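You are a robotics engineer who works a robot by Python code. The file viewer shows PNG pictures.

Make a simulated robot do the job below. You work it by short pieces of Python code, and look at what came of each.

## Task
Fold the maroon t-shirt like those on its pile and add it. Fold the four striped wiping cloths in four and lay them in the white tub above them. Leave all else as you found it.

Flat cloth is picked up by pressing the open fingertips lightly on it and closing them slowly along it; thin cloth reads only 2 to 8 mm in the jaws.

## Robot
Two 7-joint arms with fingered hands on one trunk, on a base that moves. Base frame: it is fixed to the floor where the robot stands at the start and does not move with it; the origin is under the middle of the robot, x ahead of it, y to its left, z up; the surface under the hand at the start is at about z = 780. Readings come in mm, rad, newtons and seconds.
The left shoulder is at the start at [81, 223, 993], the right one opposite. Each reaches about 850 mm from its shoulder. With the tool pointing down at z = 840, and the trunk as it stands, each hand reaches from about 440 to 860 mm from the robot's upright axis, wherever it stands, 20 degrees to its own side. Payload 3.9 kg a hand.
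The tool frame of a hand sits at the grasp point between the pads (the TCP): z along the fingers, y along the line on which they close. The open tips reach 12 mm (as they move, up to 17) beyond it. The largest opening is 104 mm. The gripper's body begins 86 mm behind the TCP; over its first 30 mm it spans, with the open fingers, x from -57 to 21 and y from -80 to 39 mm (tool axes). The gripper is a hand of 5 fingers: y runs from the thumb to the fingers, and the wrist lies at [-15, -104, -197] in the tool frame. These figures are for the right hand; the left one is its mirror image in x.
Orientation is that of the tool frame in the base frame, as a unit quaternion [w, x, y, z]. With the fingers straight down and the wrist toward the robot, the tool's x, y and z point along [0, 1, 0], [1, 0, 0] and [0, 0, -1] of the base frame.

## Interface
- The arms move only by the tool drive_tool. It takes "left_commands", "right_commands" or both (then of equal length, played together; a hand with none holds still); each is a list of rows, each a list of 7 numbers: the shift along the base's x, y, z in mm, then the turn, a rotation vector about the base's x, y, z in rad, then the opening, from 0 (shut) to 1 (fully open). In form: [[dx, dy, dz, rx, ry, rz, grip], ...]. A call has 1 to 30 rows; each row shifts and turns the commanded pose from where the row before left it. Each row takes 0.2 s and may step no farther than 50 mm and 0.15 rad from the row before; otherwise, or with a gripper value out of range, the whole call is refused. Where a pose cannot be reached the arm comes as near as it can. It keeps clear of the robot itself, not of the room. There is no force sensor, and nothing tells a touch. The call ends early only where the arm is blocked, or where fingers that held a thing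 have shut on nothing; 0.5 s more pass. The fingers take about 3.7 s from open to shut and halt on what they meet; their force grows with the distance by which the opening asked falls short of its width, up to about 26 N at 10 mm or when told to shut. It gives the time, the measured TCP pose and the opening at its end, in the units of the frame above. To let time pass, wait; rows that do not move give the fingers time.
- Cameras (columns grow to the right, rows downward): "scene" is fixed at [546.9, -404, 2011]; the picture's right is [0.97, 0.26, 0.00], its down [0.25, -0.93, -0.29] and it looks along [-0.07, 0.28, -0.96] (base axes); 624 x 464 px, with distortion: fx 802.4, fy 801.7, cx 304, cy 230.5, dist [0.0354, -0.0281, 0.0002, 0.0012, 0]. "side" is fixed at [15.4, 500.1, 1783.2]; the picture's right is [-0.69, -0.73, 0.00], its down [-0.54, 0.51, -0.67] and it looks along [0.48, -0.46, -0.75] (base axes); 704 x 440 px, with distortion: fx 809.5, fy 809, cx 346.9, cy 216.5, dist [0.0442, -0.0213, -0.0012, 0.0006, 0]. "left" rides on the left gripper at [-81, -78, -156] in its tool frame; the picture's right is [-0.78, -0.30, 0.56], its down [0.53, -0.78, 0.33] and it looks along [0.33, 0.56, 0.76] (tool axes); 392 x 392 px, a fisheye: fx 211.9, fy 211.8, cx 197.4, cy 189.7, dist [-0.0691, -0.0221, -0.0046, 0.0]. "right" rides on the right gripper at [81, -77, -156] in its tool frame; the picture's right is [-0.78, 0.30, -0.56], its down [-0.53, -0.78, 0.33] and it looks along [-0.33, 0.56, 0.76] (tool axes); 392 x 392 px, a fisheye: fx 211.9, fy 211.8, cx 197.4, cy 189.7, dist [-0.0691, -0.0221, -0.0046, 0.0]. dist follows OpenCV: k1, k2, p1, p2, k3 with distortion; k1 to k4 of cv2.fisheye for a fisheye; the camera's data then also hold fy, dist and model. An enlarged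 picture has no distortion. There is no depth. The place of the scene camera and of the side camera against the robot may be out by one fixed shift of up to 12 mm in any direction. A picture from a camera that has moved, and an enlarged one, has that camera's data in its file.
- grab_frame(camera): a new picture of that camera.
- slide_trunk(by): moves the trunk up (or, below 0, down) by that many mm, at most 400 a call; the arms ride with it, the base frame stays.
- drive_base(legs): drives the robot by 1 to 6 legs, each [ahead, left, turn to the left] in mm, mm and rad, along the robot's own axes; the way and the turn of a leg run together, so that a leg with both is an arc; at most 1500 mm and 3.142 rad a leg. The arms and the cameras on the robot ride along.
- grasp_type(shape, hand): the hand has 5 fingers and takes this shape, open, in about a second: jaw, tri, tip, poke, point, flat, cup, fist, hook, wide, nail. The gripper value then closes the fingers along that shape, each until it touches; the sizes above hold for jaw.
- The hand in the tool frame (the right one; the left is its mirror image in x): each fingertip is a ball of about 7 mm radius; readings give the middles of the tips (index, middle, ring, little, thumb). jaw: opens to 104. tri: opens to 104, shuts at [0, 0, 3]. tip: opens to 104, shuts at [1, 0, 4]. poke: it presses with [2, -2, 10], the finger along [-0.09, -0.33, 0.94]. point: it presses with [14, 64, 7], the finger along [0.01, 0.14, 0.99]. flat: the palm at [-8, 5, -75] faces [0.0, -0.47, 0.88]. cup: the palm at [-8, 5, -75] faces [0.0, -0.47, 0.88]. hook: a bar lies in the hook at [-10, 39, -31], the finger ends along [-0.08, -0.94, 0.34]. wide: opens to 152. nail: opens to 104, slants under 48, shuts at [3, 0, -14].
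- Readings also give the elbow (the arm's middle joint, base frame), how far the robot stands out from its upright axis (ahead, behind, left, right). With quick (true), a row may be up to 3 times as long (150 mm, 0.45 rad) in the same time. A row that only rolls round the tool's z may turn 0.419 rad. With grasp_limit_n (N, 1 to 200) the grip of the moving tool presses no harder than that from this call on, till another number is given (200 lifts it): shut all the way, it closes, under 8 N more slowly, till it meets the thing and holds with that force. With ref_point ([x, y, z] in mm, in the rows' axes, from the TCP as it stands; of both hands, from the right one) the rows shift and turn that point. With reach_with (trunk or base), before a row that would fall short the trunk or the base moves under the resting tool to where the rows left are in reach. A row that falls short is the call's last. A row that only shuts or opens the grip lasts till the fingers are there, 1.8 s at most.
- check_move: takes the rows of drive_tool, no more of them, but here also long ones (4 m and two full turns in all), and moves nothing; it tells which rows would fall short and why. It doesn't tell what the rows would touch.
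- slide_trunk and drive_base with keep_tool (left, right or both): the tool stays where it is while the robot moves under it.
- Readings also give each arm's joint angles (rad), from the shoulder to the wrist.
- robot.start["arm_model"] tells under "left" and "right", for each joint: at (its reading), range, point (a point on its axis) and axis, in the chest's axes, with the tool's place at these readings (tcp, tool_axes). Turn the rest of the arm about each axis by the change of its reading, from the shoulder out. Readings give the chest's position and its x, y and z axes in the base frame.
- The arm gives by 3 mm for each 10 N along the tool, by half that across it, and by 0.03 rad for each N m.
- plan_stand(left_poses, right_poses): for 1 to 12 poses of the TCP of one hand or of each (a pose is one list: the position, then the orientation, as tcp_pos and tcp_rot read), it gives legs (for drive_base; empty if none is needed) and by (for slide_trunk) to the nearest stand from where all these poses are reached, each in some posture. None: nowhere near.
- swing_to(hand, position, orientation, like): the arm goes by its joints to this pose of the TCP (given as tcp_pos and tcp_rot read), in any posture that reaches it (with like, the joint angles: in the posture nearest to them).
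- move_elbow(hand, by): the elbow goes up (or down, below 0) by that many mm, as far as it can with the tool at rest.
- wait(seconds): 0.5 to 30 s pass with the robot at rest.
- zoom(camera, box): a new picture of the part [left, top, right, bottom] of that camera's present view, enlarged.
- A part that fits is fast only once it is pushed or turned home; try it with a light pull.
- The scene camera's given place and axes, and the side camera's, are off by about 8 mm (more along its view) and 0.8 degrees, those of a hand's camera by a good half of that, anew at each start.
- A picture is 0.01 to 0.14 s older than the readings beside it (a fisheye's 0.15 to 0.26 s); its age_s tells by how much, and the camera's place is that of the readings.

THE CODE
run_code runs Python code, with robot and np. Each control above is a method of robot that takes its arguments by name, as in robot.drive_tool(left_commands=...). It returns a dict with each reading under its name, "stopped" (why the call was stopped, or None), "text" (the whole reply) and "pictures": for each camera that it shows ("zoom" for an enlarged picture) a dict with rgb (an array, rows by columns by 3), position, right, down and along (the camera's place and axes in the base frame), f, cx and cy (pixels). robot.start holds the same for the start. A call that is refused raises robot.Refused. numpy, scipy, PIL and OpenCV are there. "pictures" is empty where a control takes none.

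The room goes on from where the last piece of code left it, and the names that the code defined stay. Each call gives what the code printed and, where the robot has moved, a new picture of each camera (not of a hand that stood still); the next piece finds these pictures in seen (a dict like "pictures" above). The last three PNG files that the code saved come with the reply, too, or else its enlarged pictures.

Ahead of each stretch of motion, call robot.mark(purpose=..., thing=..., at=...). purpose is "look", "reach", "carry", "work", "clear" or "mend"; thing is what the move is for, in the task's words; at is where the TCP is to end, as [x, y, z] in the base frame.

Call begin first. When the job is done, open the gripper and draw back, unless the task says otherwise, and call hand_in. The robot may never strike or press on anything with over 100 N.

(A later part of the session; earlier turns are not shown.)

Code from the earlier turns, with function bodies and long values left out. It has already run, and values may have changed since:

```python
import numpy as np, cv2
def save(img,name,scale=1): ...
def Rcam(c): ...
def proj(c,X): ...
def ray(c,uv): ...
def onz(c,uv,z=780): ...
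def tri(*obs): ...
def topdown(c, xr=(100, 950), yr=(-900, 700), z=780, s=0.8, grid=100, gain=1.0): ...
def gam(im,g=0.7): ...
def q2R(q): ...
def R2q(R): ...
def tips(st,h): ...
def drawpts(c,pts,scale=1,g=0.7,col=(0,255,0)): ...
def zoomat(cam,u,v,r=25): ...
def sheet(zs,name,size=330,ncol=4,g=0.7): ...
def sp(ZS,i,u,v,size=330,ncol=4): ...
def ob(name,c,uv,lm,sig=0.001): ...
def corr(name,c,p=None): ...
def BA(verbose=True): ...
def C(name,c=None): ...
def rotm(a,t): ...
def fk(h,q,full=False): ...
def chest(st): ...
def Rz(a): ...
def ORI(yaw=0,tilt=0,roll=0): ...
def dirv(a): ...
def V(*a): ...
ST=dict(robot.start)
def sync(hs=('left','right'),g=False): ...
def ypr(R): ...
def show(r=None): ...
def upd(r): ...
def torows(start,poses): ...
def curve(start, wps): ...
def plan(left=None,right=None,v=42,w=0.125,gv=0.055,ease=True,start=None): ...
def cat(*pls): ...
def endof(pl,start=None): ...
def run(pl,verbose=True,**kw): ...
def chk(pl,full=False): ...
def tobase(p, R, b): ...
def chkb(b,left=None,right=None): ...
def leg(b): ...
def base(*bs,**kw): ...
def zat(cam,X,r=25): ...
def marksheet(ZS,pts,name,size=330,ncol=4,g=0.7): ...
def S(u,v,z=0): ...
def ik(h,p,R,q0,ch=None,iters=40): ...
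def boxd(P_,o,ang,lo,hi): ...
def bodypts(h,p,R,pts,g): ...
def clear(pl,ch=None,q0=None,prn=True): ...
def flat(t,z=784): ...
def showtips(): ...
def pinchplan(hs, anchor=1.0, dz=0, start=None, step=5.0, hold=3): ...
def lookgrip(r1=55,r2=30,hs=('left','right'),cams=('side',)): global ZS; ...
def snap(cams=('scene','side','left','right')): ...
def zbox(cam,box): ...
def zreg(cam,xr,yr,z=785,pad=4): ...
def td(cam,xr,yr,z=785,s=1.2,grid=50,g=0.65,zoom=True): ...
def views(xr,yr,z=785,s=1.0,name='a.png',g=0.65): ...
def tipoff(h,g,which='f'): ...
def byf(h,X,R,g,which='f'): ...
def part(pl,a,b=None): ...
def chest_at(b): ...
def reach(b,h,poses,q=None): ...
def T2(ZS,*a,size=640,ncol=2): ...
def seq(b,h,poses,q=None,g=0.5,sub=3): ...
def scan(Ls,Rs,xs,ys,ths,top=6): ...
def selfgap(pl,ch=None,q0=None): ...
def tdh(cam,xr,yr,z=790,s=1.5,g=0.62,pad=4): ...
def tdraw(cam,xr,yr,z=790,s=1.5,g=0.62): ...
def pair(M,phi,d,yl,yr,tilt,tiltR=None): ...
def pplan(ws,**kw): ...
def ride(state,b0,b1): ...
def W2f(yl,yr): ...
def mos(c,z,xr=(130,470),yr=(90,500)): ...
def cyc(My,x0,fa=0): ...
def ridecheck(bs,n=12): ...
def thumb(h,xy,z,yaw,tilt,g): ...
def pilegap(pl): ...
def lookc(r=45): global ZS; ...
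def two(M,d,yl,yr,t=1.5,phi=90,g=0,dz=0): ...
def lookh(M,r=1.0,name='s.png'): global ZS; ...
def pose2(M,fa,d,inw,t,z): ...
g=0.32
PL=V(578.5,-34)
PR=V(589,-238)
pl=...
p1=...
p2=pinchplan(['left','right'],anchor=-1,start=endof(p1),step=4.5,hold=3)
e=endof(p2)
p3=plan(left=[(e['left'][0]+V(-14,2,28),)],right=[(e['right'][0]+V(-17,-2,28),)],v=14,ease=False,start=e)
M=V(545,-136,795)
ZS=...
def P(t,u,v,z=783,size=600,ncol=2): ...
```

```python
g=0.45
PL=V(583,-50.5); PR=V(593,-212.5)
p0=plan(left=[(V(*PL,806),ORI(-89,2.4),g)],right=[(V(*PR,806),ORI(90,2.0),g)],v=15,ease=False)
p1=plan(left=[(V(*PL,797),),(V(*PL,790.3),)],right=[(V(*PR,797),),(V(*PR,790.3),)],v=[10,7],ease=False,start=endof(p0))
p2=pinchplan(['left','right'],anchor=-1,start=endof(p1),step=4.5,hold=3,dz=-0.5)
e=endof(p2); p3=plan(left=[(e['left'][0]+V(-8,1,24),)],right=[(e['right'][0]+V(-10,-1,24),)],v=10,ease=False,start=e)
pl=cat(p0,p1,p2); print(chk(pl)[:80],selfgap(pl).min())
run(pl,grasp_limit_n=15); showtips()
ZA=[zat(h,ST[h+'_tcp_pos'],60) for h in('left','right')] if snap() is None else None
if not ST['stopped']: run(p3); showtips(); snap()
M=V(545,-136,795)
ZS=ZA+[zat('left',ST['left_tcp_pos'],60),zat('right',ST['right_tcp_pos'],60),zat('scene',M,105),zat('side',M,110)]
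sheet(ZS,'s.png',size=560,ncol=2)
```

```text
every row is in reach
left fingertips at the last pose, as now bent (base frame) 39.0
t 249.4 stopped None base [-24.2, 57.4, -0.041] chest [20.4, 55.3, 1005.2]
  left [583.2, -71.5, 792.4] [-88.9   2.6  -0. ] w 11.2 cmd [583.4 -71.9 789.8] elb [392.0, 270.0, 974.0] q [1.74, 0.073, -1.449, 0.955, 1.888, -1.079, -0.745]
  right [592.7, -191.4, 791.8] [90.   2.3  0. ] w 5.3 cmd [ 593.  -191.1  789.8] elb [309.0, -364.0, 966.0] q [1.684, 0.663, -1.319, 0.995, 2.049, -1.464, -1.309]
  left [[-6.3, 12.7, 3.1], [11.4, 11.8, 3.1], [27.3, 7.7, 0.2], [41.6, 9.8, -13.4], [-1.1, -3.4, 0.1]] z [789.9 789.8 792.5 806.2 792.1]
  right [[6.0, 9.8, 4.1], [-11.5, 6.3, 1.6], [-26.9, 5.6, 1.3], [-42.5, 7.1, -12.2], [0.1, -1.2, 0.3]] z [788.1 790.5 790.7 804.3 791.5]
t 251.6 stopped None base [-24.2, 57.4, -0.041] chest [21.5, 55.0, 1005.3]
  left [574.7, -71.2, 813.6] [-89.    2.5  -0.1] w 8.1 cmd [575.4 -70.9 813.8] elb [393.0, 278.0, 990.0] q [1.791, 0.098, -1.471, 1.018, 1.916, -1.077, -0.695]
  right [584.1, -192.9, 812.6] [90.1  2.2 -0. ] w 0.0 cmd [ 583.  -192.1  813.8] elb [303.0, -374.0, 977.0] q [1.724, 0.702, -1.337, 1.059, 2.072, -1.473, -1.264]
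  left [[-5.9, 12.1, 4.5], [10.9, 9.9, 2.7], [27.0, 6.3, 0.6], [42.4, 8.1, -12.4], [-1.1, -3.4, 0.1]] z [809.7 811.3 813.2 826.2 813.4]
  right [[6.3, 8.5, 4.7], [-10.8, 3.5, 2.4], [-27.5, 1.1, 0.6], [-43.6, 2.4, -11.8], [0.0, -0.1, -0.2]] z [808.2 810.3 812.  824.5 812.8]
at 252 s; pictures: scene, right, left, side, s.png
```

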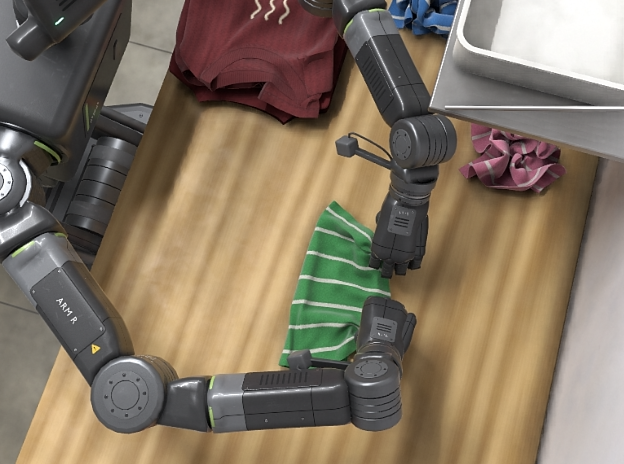

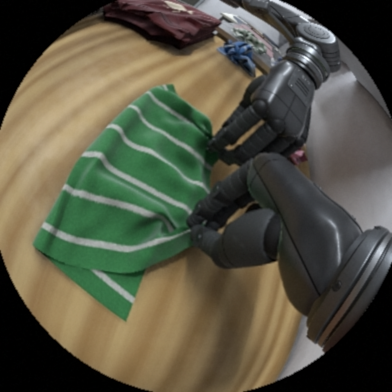

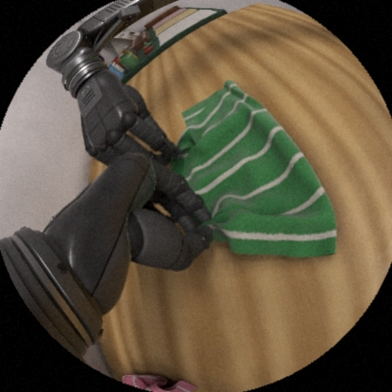

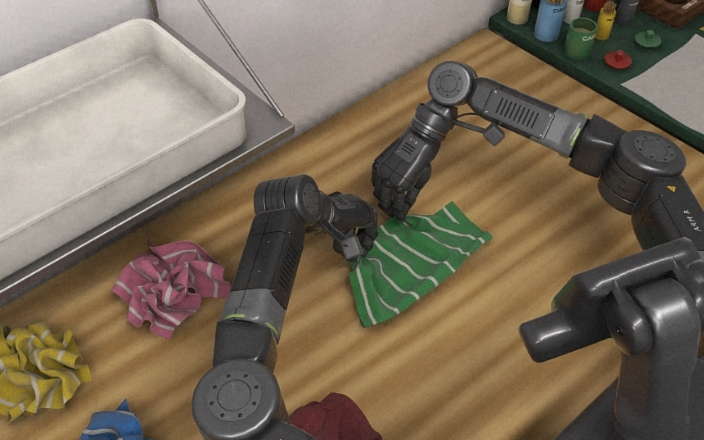

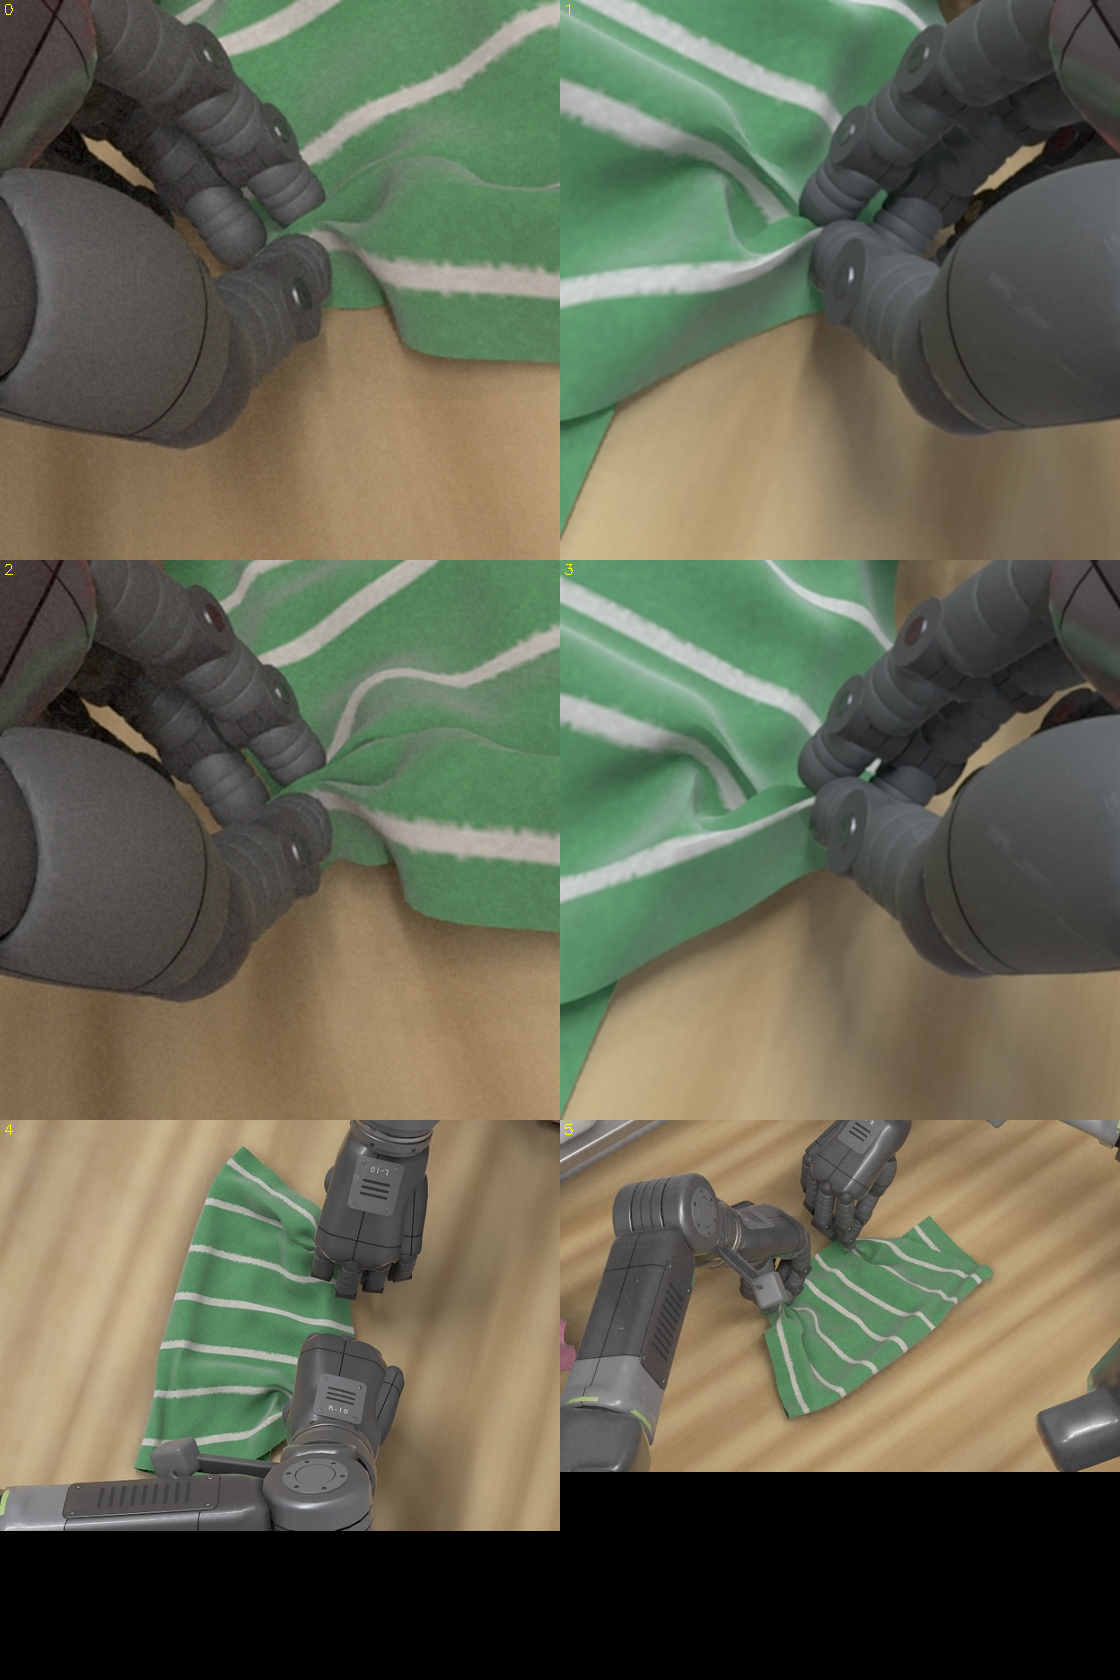

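```python
ws=[((V(560,-80,860),),(V(564,-208,860),)),((V(545,-92,935),ORI(-80,2)),(V(545,-226,935),ORI(82,2)))]
pl=pplan(ws,v=[20,28]); print(chk(pl)[:80]); clear(pl)
run(pl); showtips(); snap()
M=V(530,-150,850)
ZS=[zat('left',M,85),zat('right',M,85),zat('scene',M,115),zat('side',M,115)]
sheet(ZS,'s.png',size=700,ncol=2)
```

```text
every row is in reach
left fingertips at the last pose, as now bent (base frame)
left shelf,tub,wall,table,-ep,-er min [-30.4    5.82 222.26 112.76  -0.18  -0.  ] at [5 5 0 0 6 6] of 7 q [ 2.02  0.09 -1.46  1.12  1.91 -1.12 -0.33]
right shelf,tub,wall,table,-ep,-er min [240.9  289.98 201.16 113.19  -0.2   -0.  ] at [6 6 0 0 6 6] of 7 q [ 1.92  0.85 -1.29  1.22  2.11 -1.57 -0.99]
t 253.7 stopped None base [-24.2, 57.4, -0.041] chest [20.9, 54.7, 1006.1]
  left [544.5, -91.9, 934.9] [-80.2   1.8   0.3] w 8.1 cmd [545. -92. 935.] elb [385.0, 276.0, 1066.0] q [2.018, 0.093, -1.45, 1.134, 1.894, -1.129, -0.321]
  right [546.3, -226.6, 934.6] [82.2  2.1 -0.1] w 0.0 cmd [ 545. -226.  935.] elb [267.0, -410.0, 1027.0] q [1.922, 0.853, -1.299, 1.222, 2.11, -1.573, -0.995]
  left [[-5.9, 12.1, 4.5], [10.9, 9.9, 2.7], [27.0, 6.3, 0.6], [42.4, 8.1, -12.4], [-1.1, -3.4, 0.1]] z [930.7 932.6 934.6 947.8 934.7]
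  right [[6.3, 8.5, 4.7], [-10.8, 3.5, 2.4], [-27.5, 1.1, 0.6], [-43.6, 2.4, -11.8], [0.0, -0.1, -0.2]] z [930.2 932.3 934.1 946.5 934.8]
at 254 s; pictures: scene, right, left, side, s.png
```

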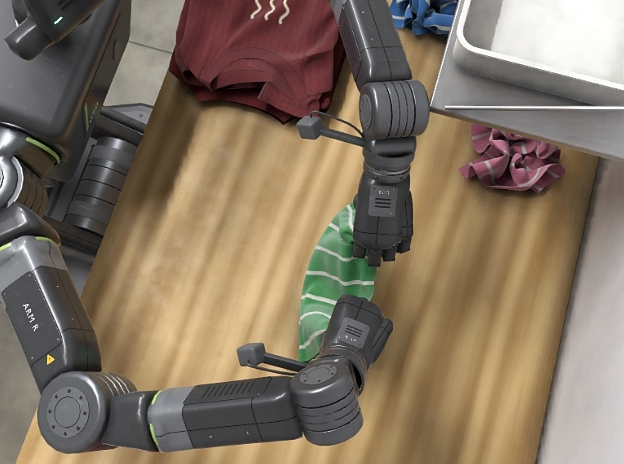

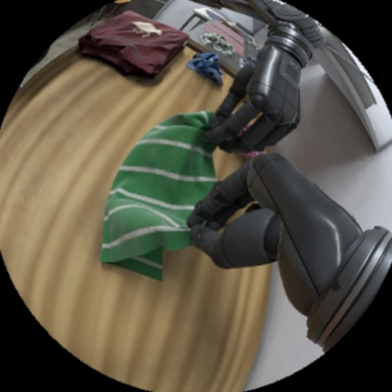

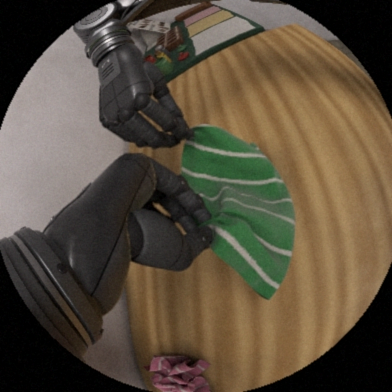

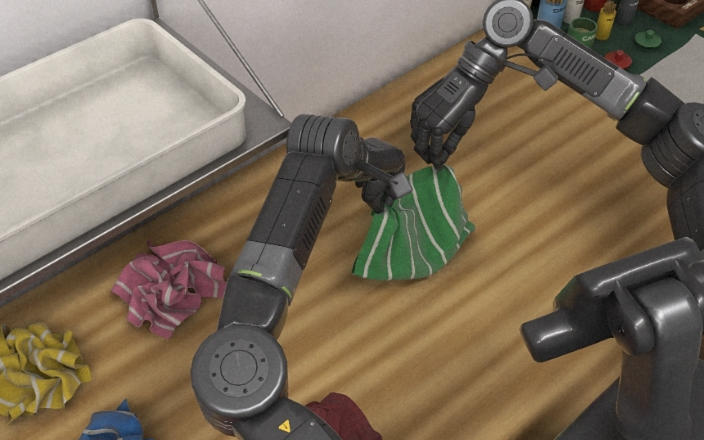

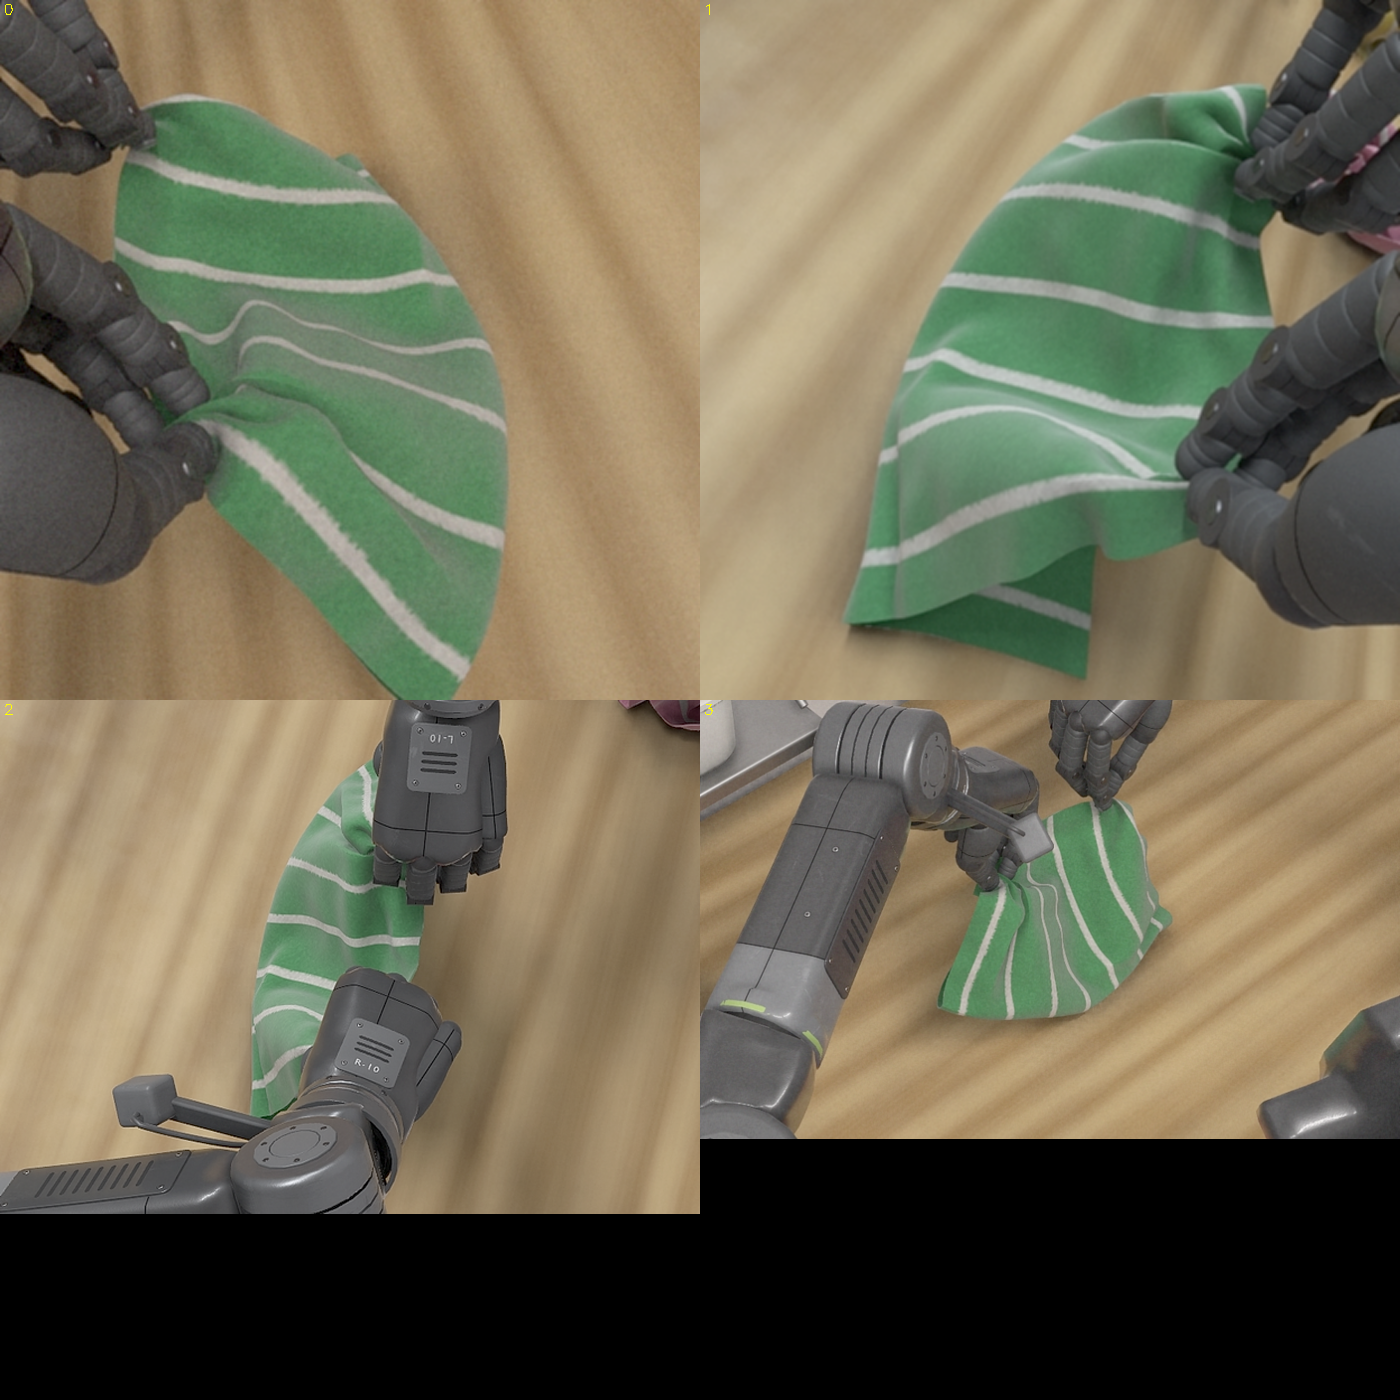

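```python
ZS=[zat('side',V(545,-60,860),50),zat('left',V(535,-60,850),60),zat('right',V(550,-90,900),40),zat('scene',V(570,20,1130),60)]
sheet(ZS,'s.png',size=700,ncol=2)
```

```text
at 254 s; pictures: s.png
```

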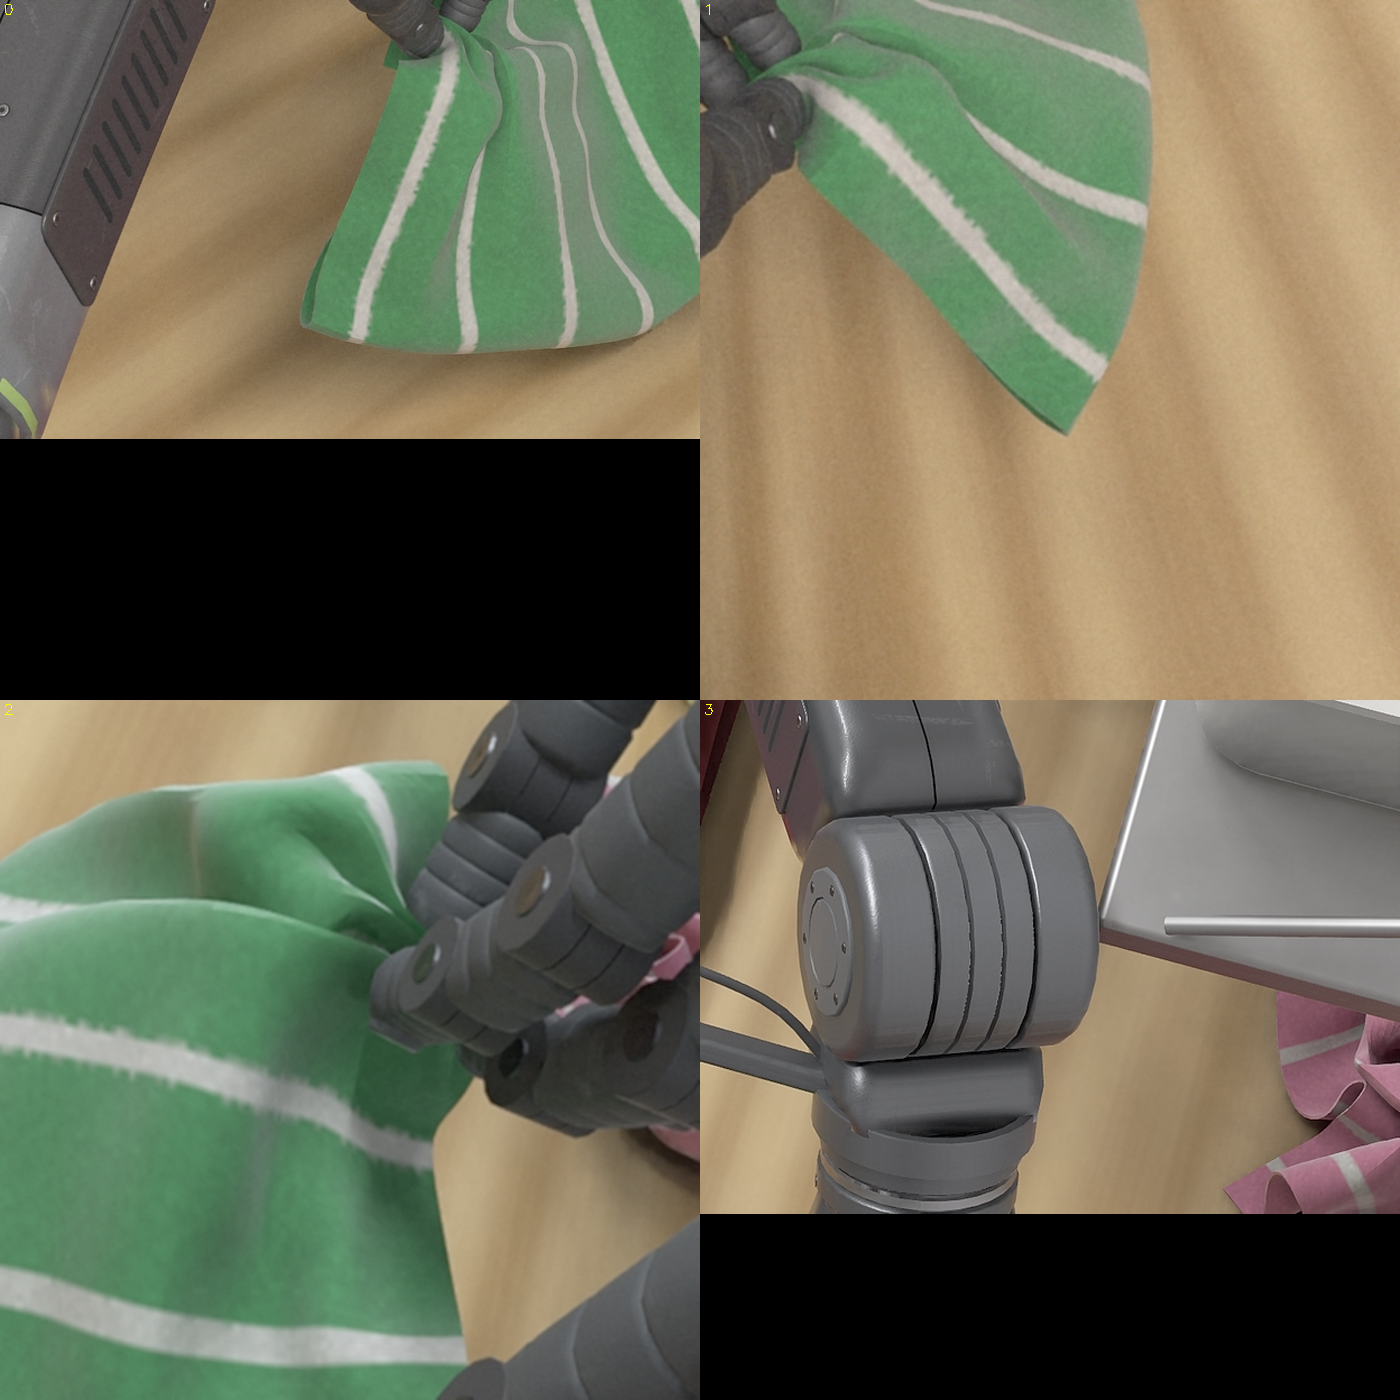

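```python
ZS=[zat('right',V(520,-240,840),62),zat('side',V(520,-150,840),85),zat('left',V(520,-130,840),75),zat('scene',V(520,-170,840),95)]
sheet(ZS,'s.png',size=740,ncol=2)
```

```text
at 254 s; pictures: s.png
```

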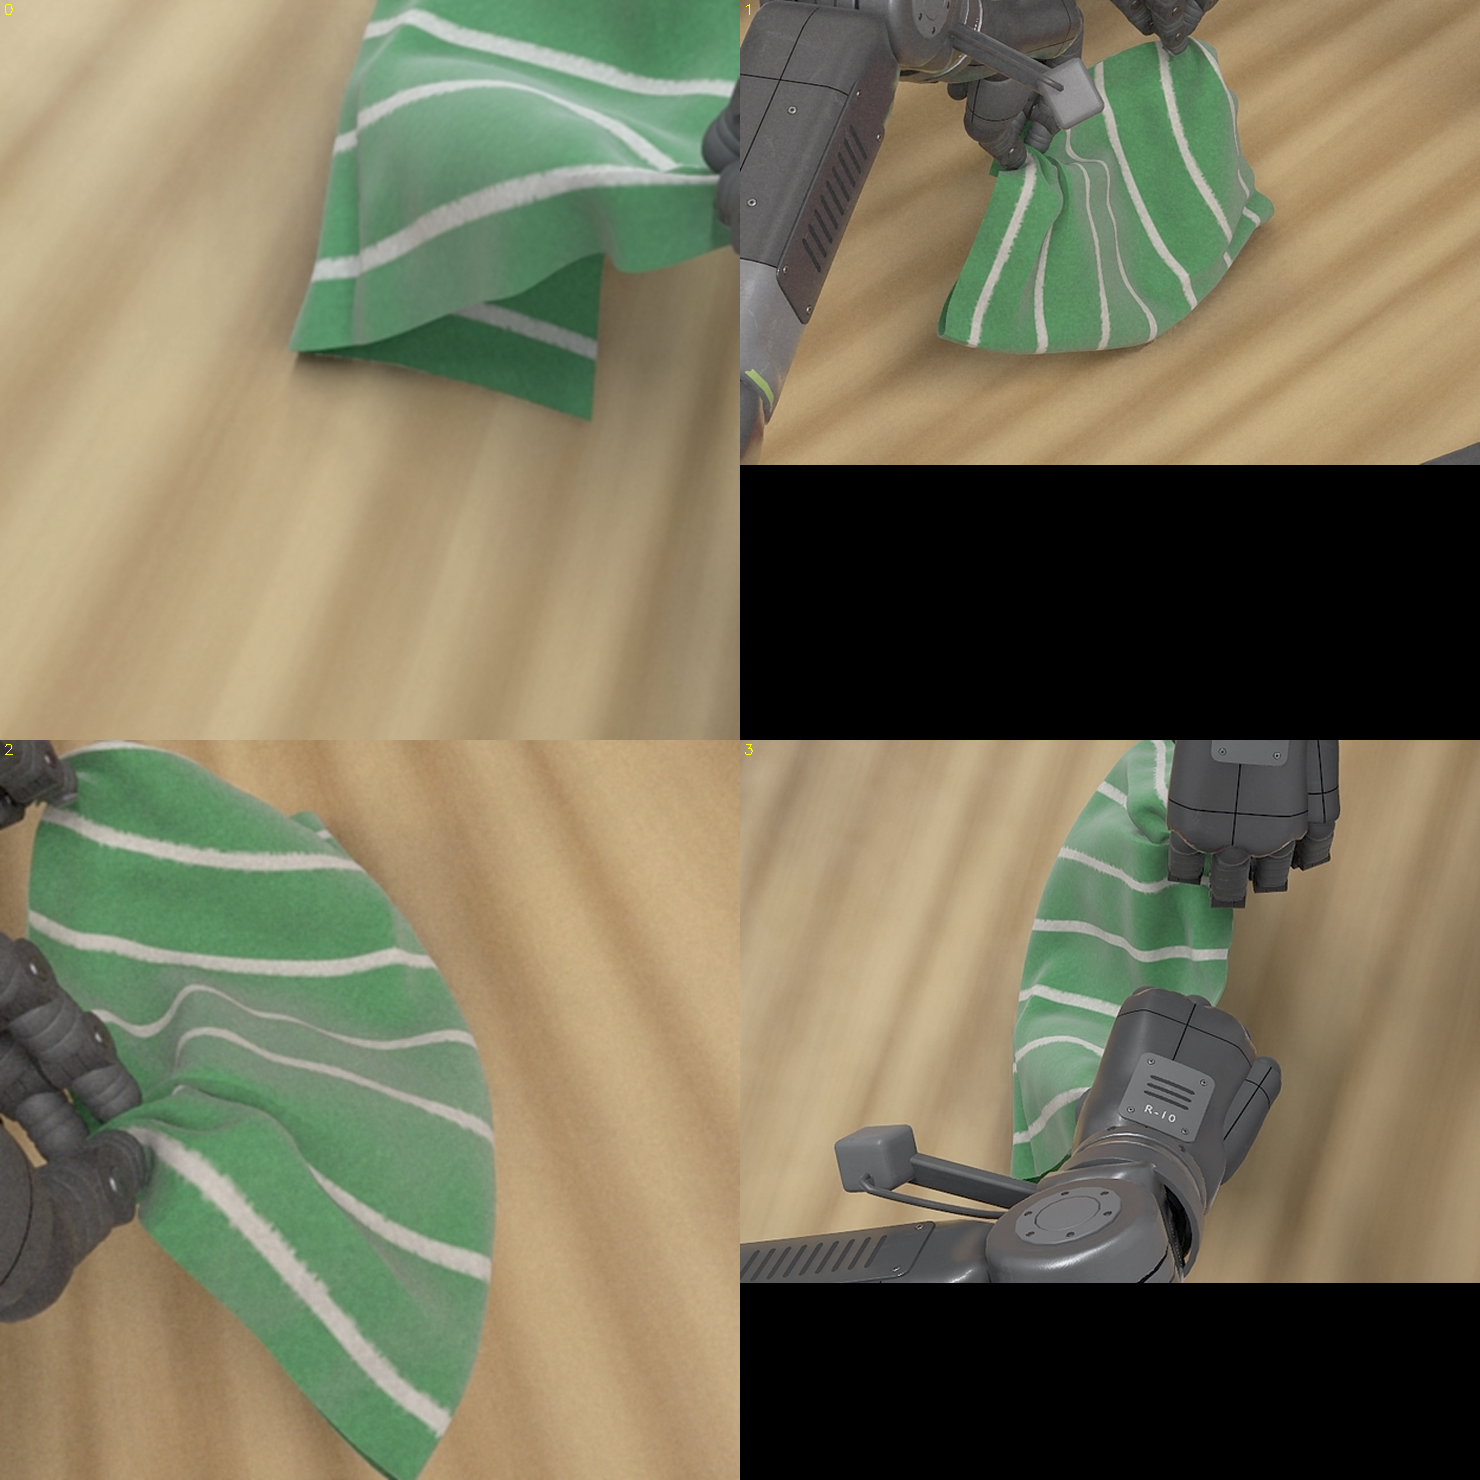

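```python
k=dict(size=740)
print('BR',P(0,590,421,783,740),'edge',P(0,603,256,783,740),P(0,603,256,790,740))
print('fold R',T2(ZS,(0,290,351),(1,1274,206),(3,1013,1180),**k))
print('fold s7',T2(ZS,(0,314,270),(1,1258,222),(3,1013,1138),**k))
print('fold s6',T2(ZS,(0,334,143),(1,1228,262),(3,1014,1068),**k))
print('fold s5',T2(ZS,(1,1193,304),(2,440,962),(3,1020,990),**k))
print('fold s4',T2(ZS,(1,1152,338),(2,474,1040),(3,1035,925),**k))
print('fold s3',T2(ZS,(1,1105,349),(2,494,1135),(3,1060,851),**k))
print('fold s2',T2(ZS,(1,1040,352),(2,488,1272),(3,1098,787),**k))
print('fold s1',T2(ZS,(1,975,346),(2,446,1425),**k))
print('top s4',T2(ZS,(2,30,917),(3,1227,953),(1,1098,68),**k))
```

```text
BR [ 591.4 -262.2  783. ] edge [ 580.1 -206.4  783. ] [ 577.2 -208.4  790. ]
fold R (array([ 489.1, -263.9,  799. ]), [3.0, 1.0, 2.2])
fold s7 (array([ 484.6, -242.9,  805. ]), [2.2, 1.0, 1.6])
fold s6 (array([ 475.6, -206.3,  805.5]), [2.6, 1.8, 1.2])
fold s5 (array([ 467.7, -164. ,  810.6]), [0.6, 1.5, 1.0])
fold s4 (array([ 467.1, -128.8,  813.6]), [1.2, 1.7, 0.8])
fold s3 (array([471. , -91.5, 833.7]), [1.4, 1.8, 1.4])
fold s2 (array([484.5, -55.2, 849.3]), [1.1, 0.8, 0.8])
fold s1 (array([504.5, -23.9, 863.4]), [0.1, 0.1])
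top s4 (array([ 556.4, -157. ,  943.8]), [7.1, 14.4, 7.4])
at 254 s; pictures: none, as the robot has not moved
```

```python
def minclear(pl,ch=None,q0=None):
    out={}
    for h in pl:
        q=ST[h+'_joint angles'] if q0 is None else q0[h]; res=[]
        for p,R,g in pl[h]:
            q,ep,er,pts=ik(h,p,R,q,ch); X,r=bodypts(h,p,R,pts,g)
            res.append([(boxd(X,V(580,29,0),-2.2,V(0,0,1121),V(320,700,1140))-r).min(),((V(879,181,0)-X)@dirv(-2.0)-r).min(),(boxd(X,V(0,0,0),0,V(150,115,700),V(432,462,848))-r).min()])
        out[h]=np.array(res)
    return out
def go(pl,shelf=5,pile=0,gap=5,**kw):
    t=chk(pl); m=minclear(pl); sg=selfgap(pl).min(); M=np.min([m[h].min(0) for h in m],0)
    print('rows',len(next(iter(pl.values()))),'shelf,wall,pile',M.round(),'self',sg)
    if not t.startswith('every'): print('NOT RUN',t[:600]); return False
    if M[0]<shelf or M[1]<10 or M[2]<pile or sg<gap: print('NOT RUN: clearance',{h:m[h].argmin(0) for h in m}); return False
    r=run(pl,**kw); return not r['stopped']
ws=[((V(505,-90,922),ORI(-80,2)),(V(495,-236,934),ORI(82,2))),((V(478,-82,882),ORI(-80,2)),(V(442,-238,910),ORI(82,2)))]
pl=pplan(ws,v=[24,22]); print(minclear(pl)['left'][:,0].round())
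if go(pl,shelf=-31):
    showtips(); snap(); M=V(500,-160,830)
    ZS=[zat('right',V(500,-220,830),85),zat('side',M,95),zat('left',M,90),zat('scene',M,105)]
    sheet(ZS,'s.png',size=740,ncol=2)
```

```text
[-15.   3.  18.  31.  44.  50.]
rows 6 shelf,wall,pile [-15. 262. 112.] self 55.0
t 255.8 stopped None base [-24.2, 57.4, -0.041] chest [20.1, 54.6, 1005.7]
  left [477.1, -82.2, 881.9] [-80.1   1.8  -0.2] w 8.1 cmd [478. -82. 882.] elb [386.0, 321.0, 1051.0] q [1.981, 0.23, -1.534, 1.534, 1.763, -0.97, -0.056]
  right [442.2, -238.1, 909.3] [82.2  2.1 -0.2] w 0.0 cmd [ 442. -238.  910.] elb [179.0, -468.0, 1004.0] q [1.822, 1.18, -1.236, 1.71, 2.152, -1.47, -0.869]
  left [[-5.9, 12.1, 4.5], [10.9, 9.9, 2.7], [27.0, 6.3, 0.6], [42.4, 8.1, -12.4], [-1.1, -3.4, 0.1]] z [877.8 879.5 881.4 894.4 881.7]
  right [[6.3, 8.5, 4.7], [-10.9, 3.8, 2.2], [-27.5, 1.1, 0.6], [-43.6, 2.4, -11.8], [0.0, -0.1, -0.2]] z [904.9 907.3 908.8 921.3 909.5]
at 256 s; pictures: scene, right, left, side, s.png
```

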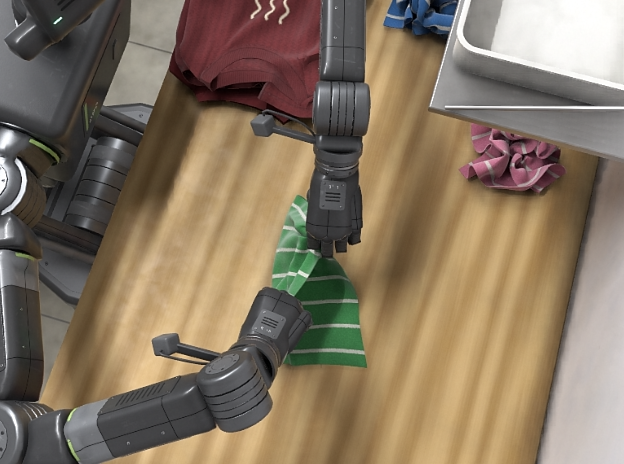

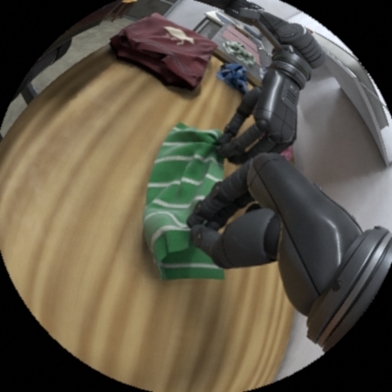

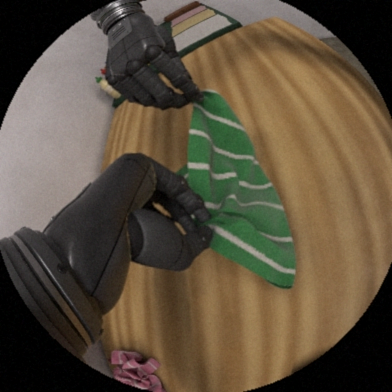

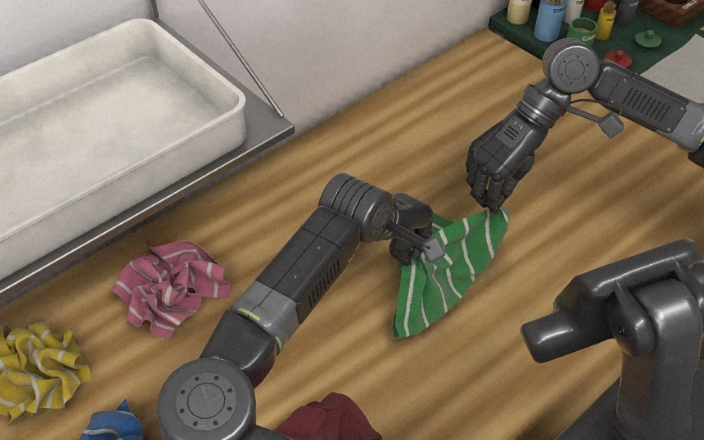

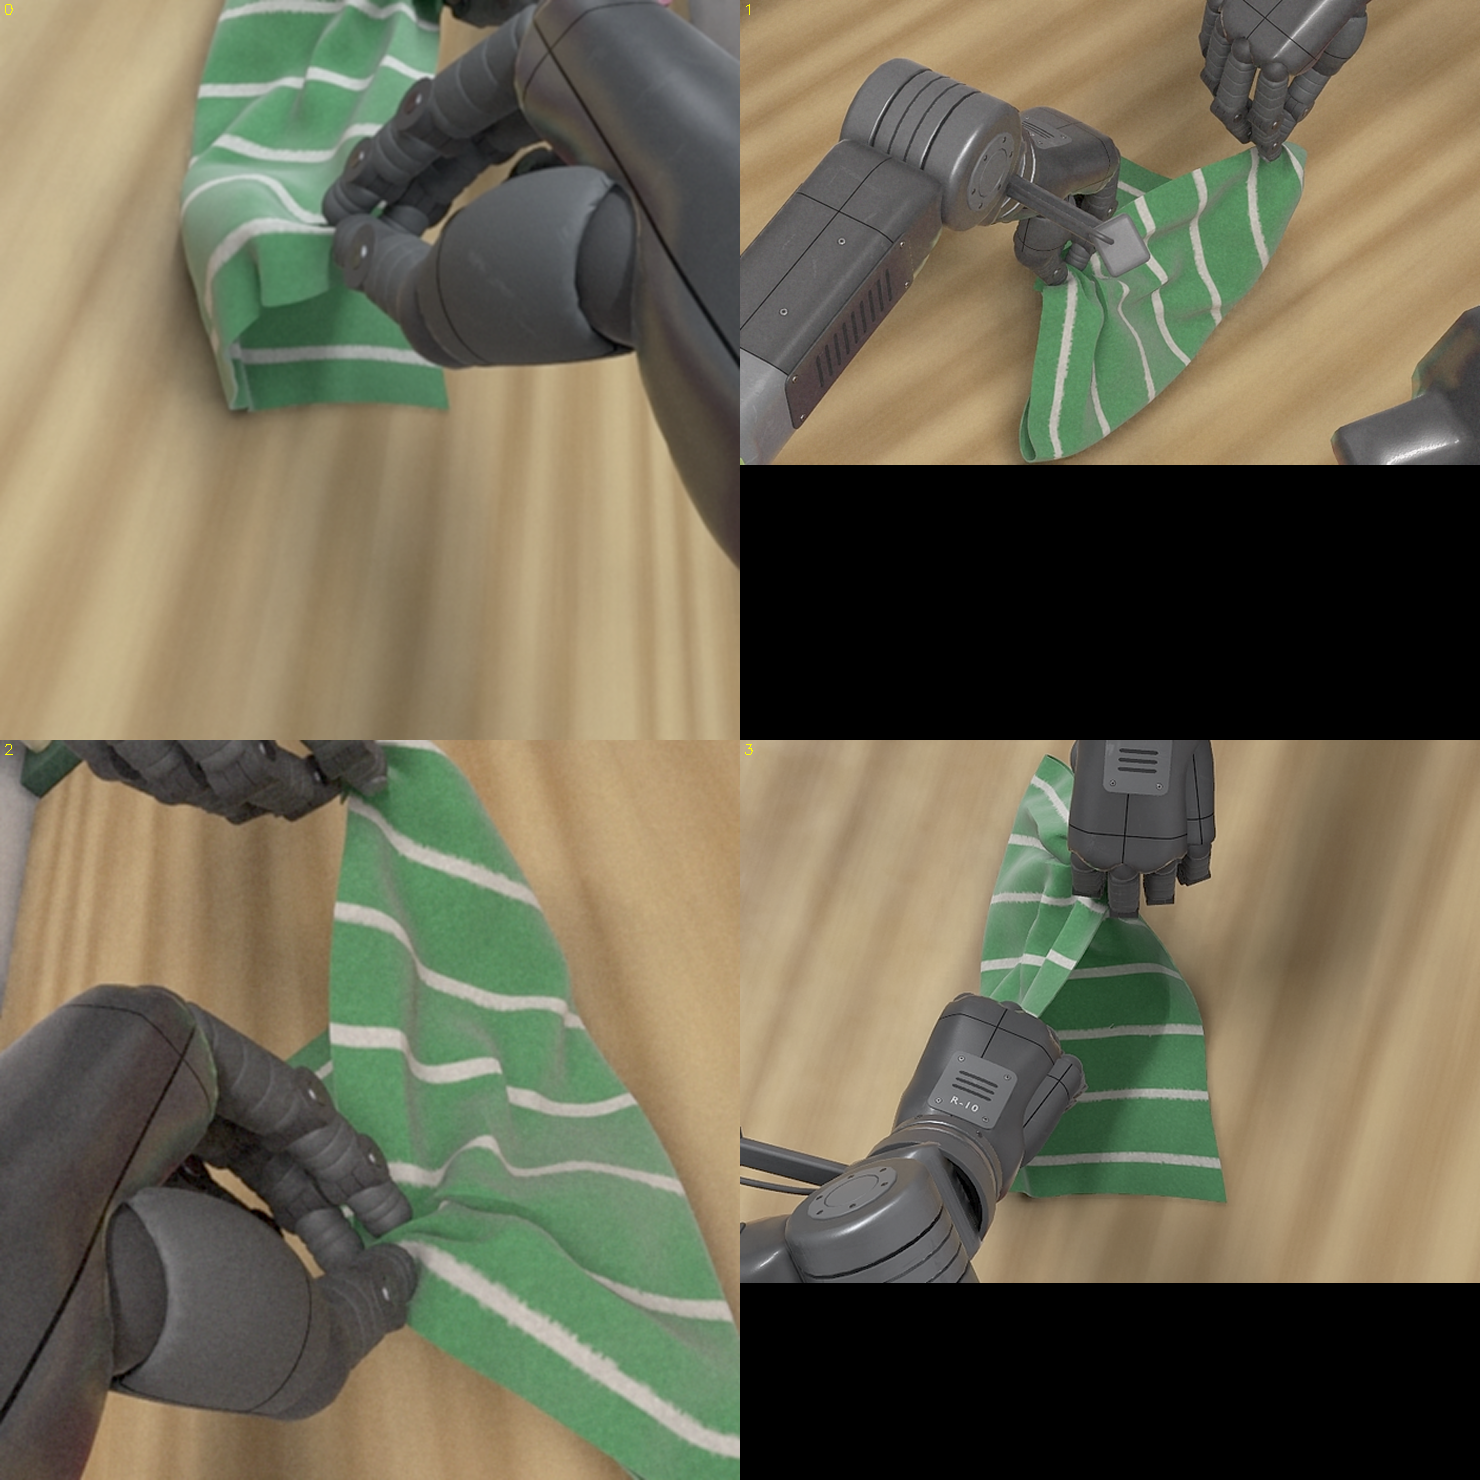

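```python
k=dict(size=740)
print('BR',P(3,1227,1202,783,740),P(0,448,409,783,740))
print('old crease',T2(ZS,(0,253,411),(3,1033,1197),**k),'new',T2(ZS,(0,230,409),(3,1024,1193),**k))
for u,v in[(1221,1163),(1207,1096),(1202,1029),(1184,978)]: print(P(3,u,v,783,740))
print('left fold',T2(ZS,(1,1030,461),(3,1045,756),**k))
views((400,640),(-320,30),s=1.9)
```

```text
BR [ 592.2 -242.5  783. ] [ 591.8 -246.5  783. ]
old crease (array([ 480.7, -270.5,  789.7]), [1.6, 1.6]) new (array([ 474.5, -269.8,  780.8]), [2.8, 2.8])
[ 583.5 -221.   783. ]
[ 566.2 -184.   783. ]
[ 553.8 -145.1  783. ]
[ 535.9 -117.1  783. ]
left fold (array([422.5,  -8.5, 813.1]), [2.0, 2.0])
at 256 s; pictures: a.png
```

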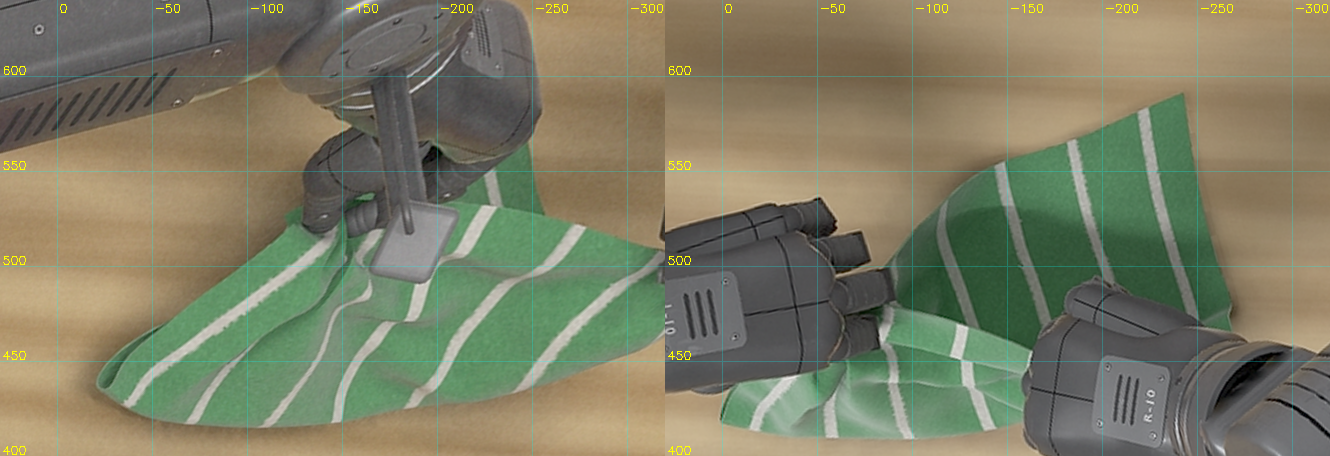

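```python
ws=[((V(502,-58,842),ORI(-78,2)),(V(498,-222,858),ORI(91,2))),((V(524,-35,801),ORI(-76,2)),(V(562,-199,801),ORI(100,2)))]
pl=pplan(ws,v=[26,22])
if go(pl):
    showtips(); snap(); M=V(490,-140,790)
    ZS=[zat('right',V(510,-200,790),85),zat('left',V(470,-60,790),85)]
    sheet(ZS,'s.png',size=660,ncol=2); views((360,640),(-320,50),s=1.8)
```

```text
rows 9 shelf,wall,pile [ 50. 200.  90.] self 83.0
t 258.4 stopped None base [-24.2, 57.4, -0.041] chest [21.0, 55.3, 1005.5]
  left [523.4, -34.5, 800.6] [-75.9   1.7   0.4] w 8.1 cmd [524. -35. 801.] elb [384.0, 354.0, 1006.0] q [1.847, 0.333, -1.613, 1.517, 1.679, -0.866, -0.138]
  right [562.4, -199.4, 800.3] [100.    1.8  -0.2] w 0.0 cmd [ 562. -199.  801.] elb [299.0, -377.0, 970.0] q [1.698, 0.714, -1.332, 1.079, 2.082, -1.56, -1.407]
  left [[-5.9, 12.1, 4.5], [10.9, 9.9, 2.7], [27.0, 6.3, 0.6], [42.4, 8.1, -12.4], [-1.1, -3.4, 0.1]] z [796.4 798.3 800.4 813.5 800.4]
  right [[6.3, 8.5, 4.7], [-11.3, 4.7, 2.6], [-27.5, 1.1, 0.6], [-43.6, 2.4, -11.8], [-0.7, 0.6, 0.0]] z [795.9 797.9 799.8 812.3 800.3]
at 258 s; pictures: scene, right, left, side, s.png, a.png
```

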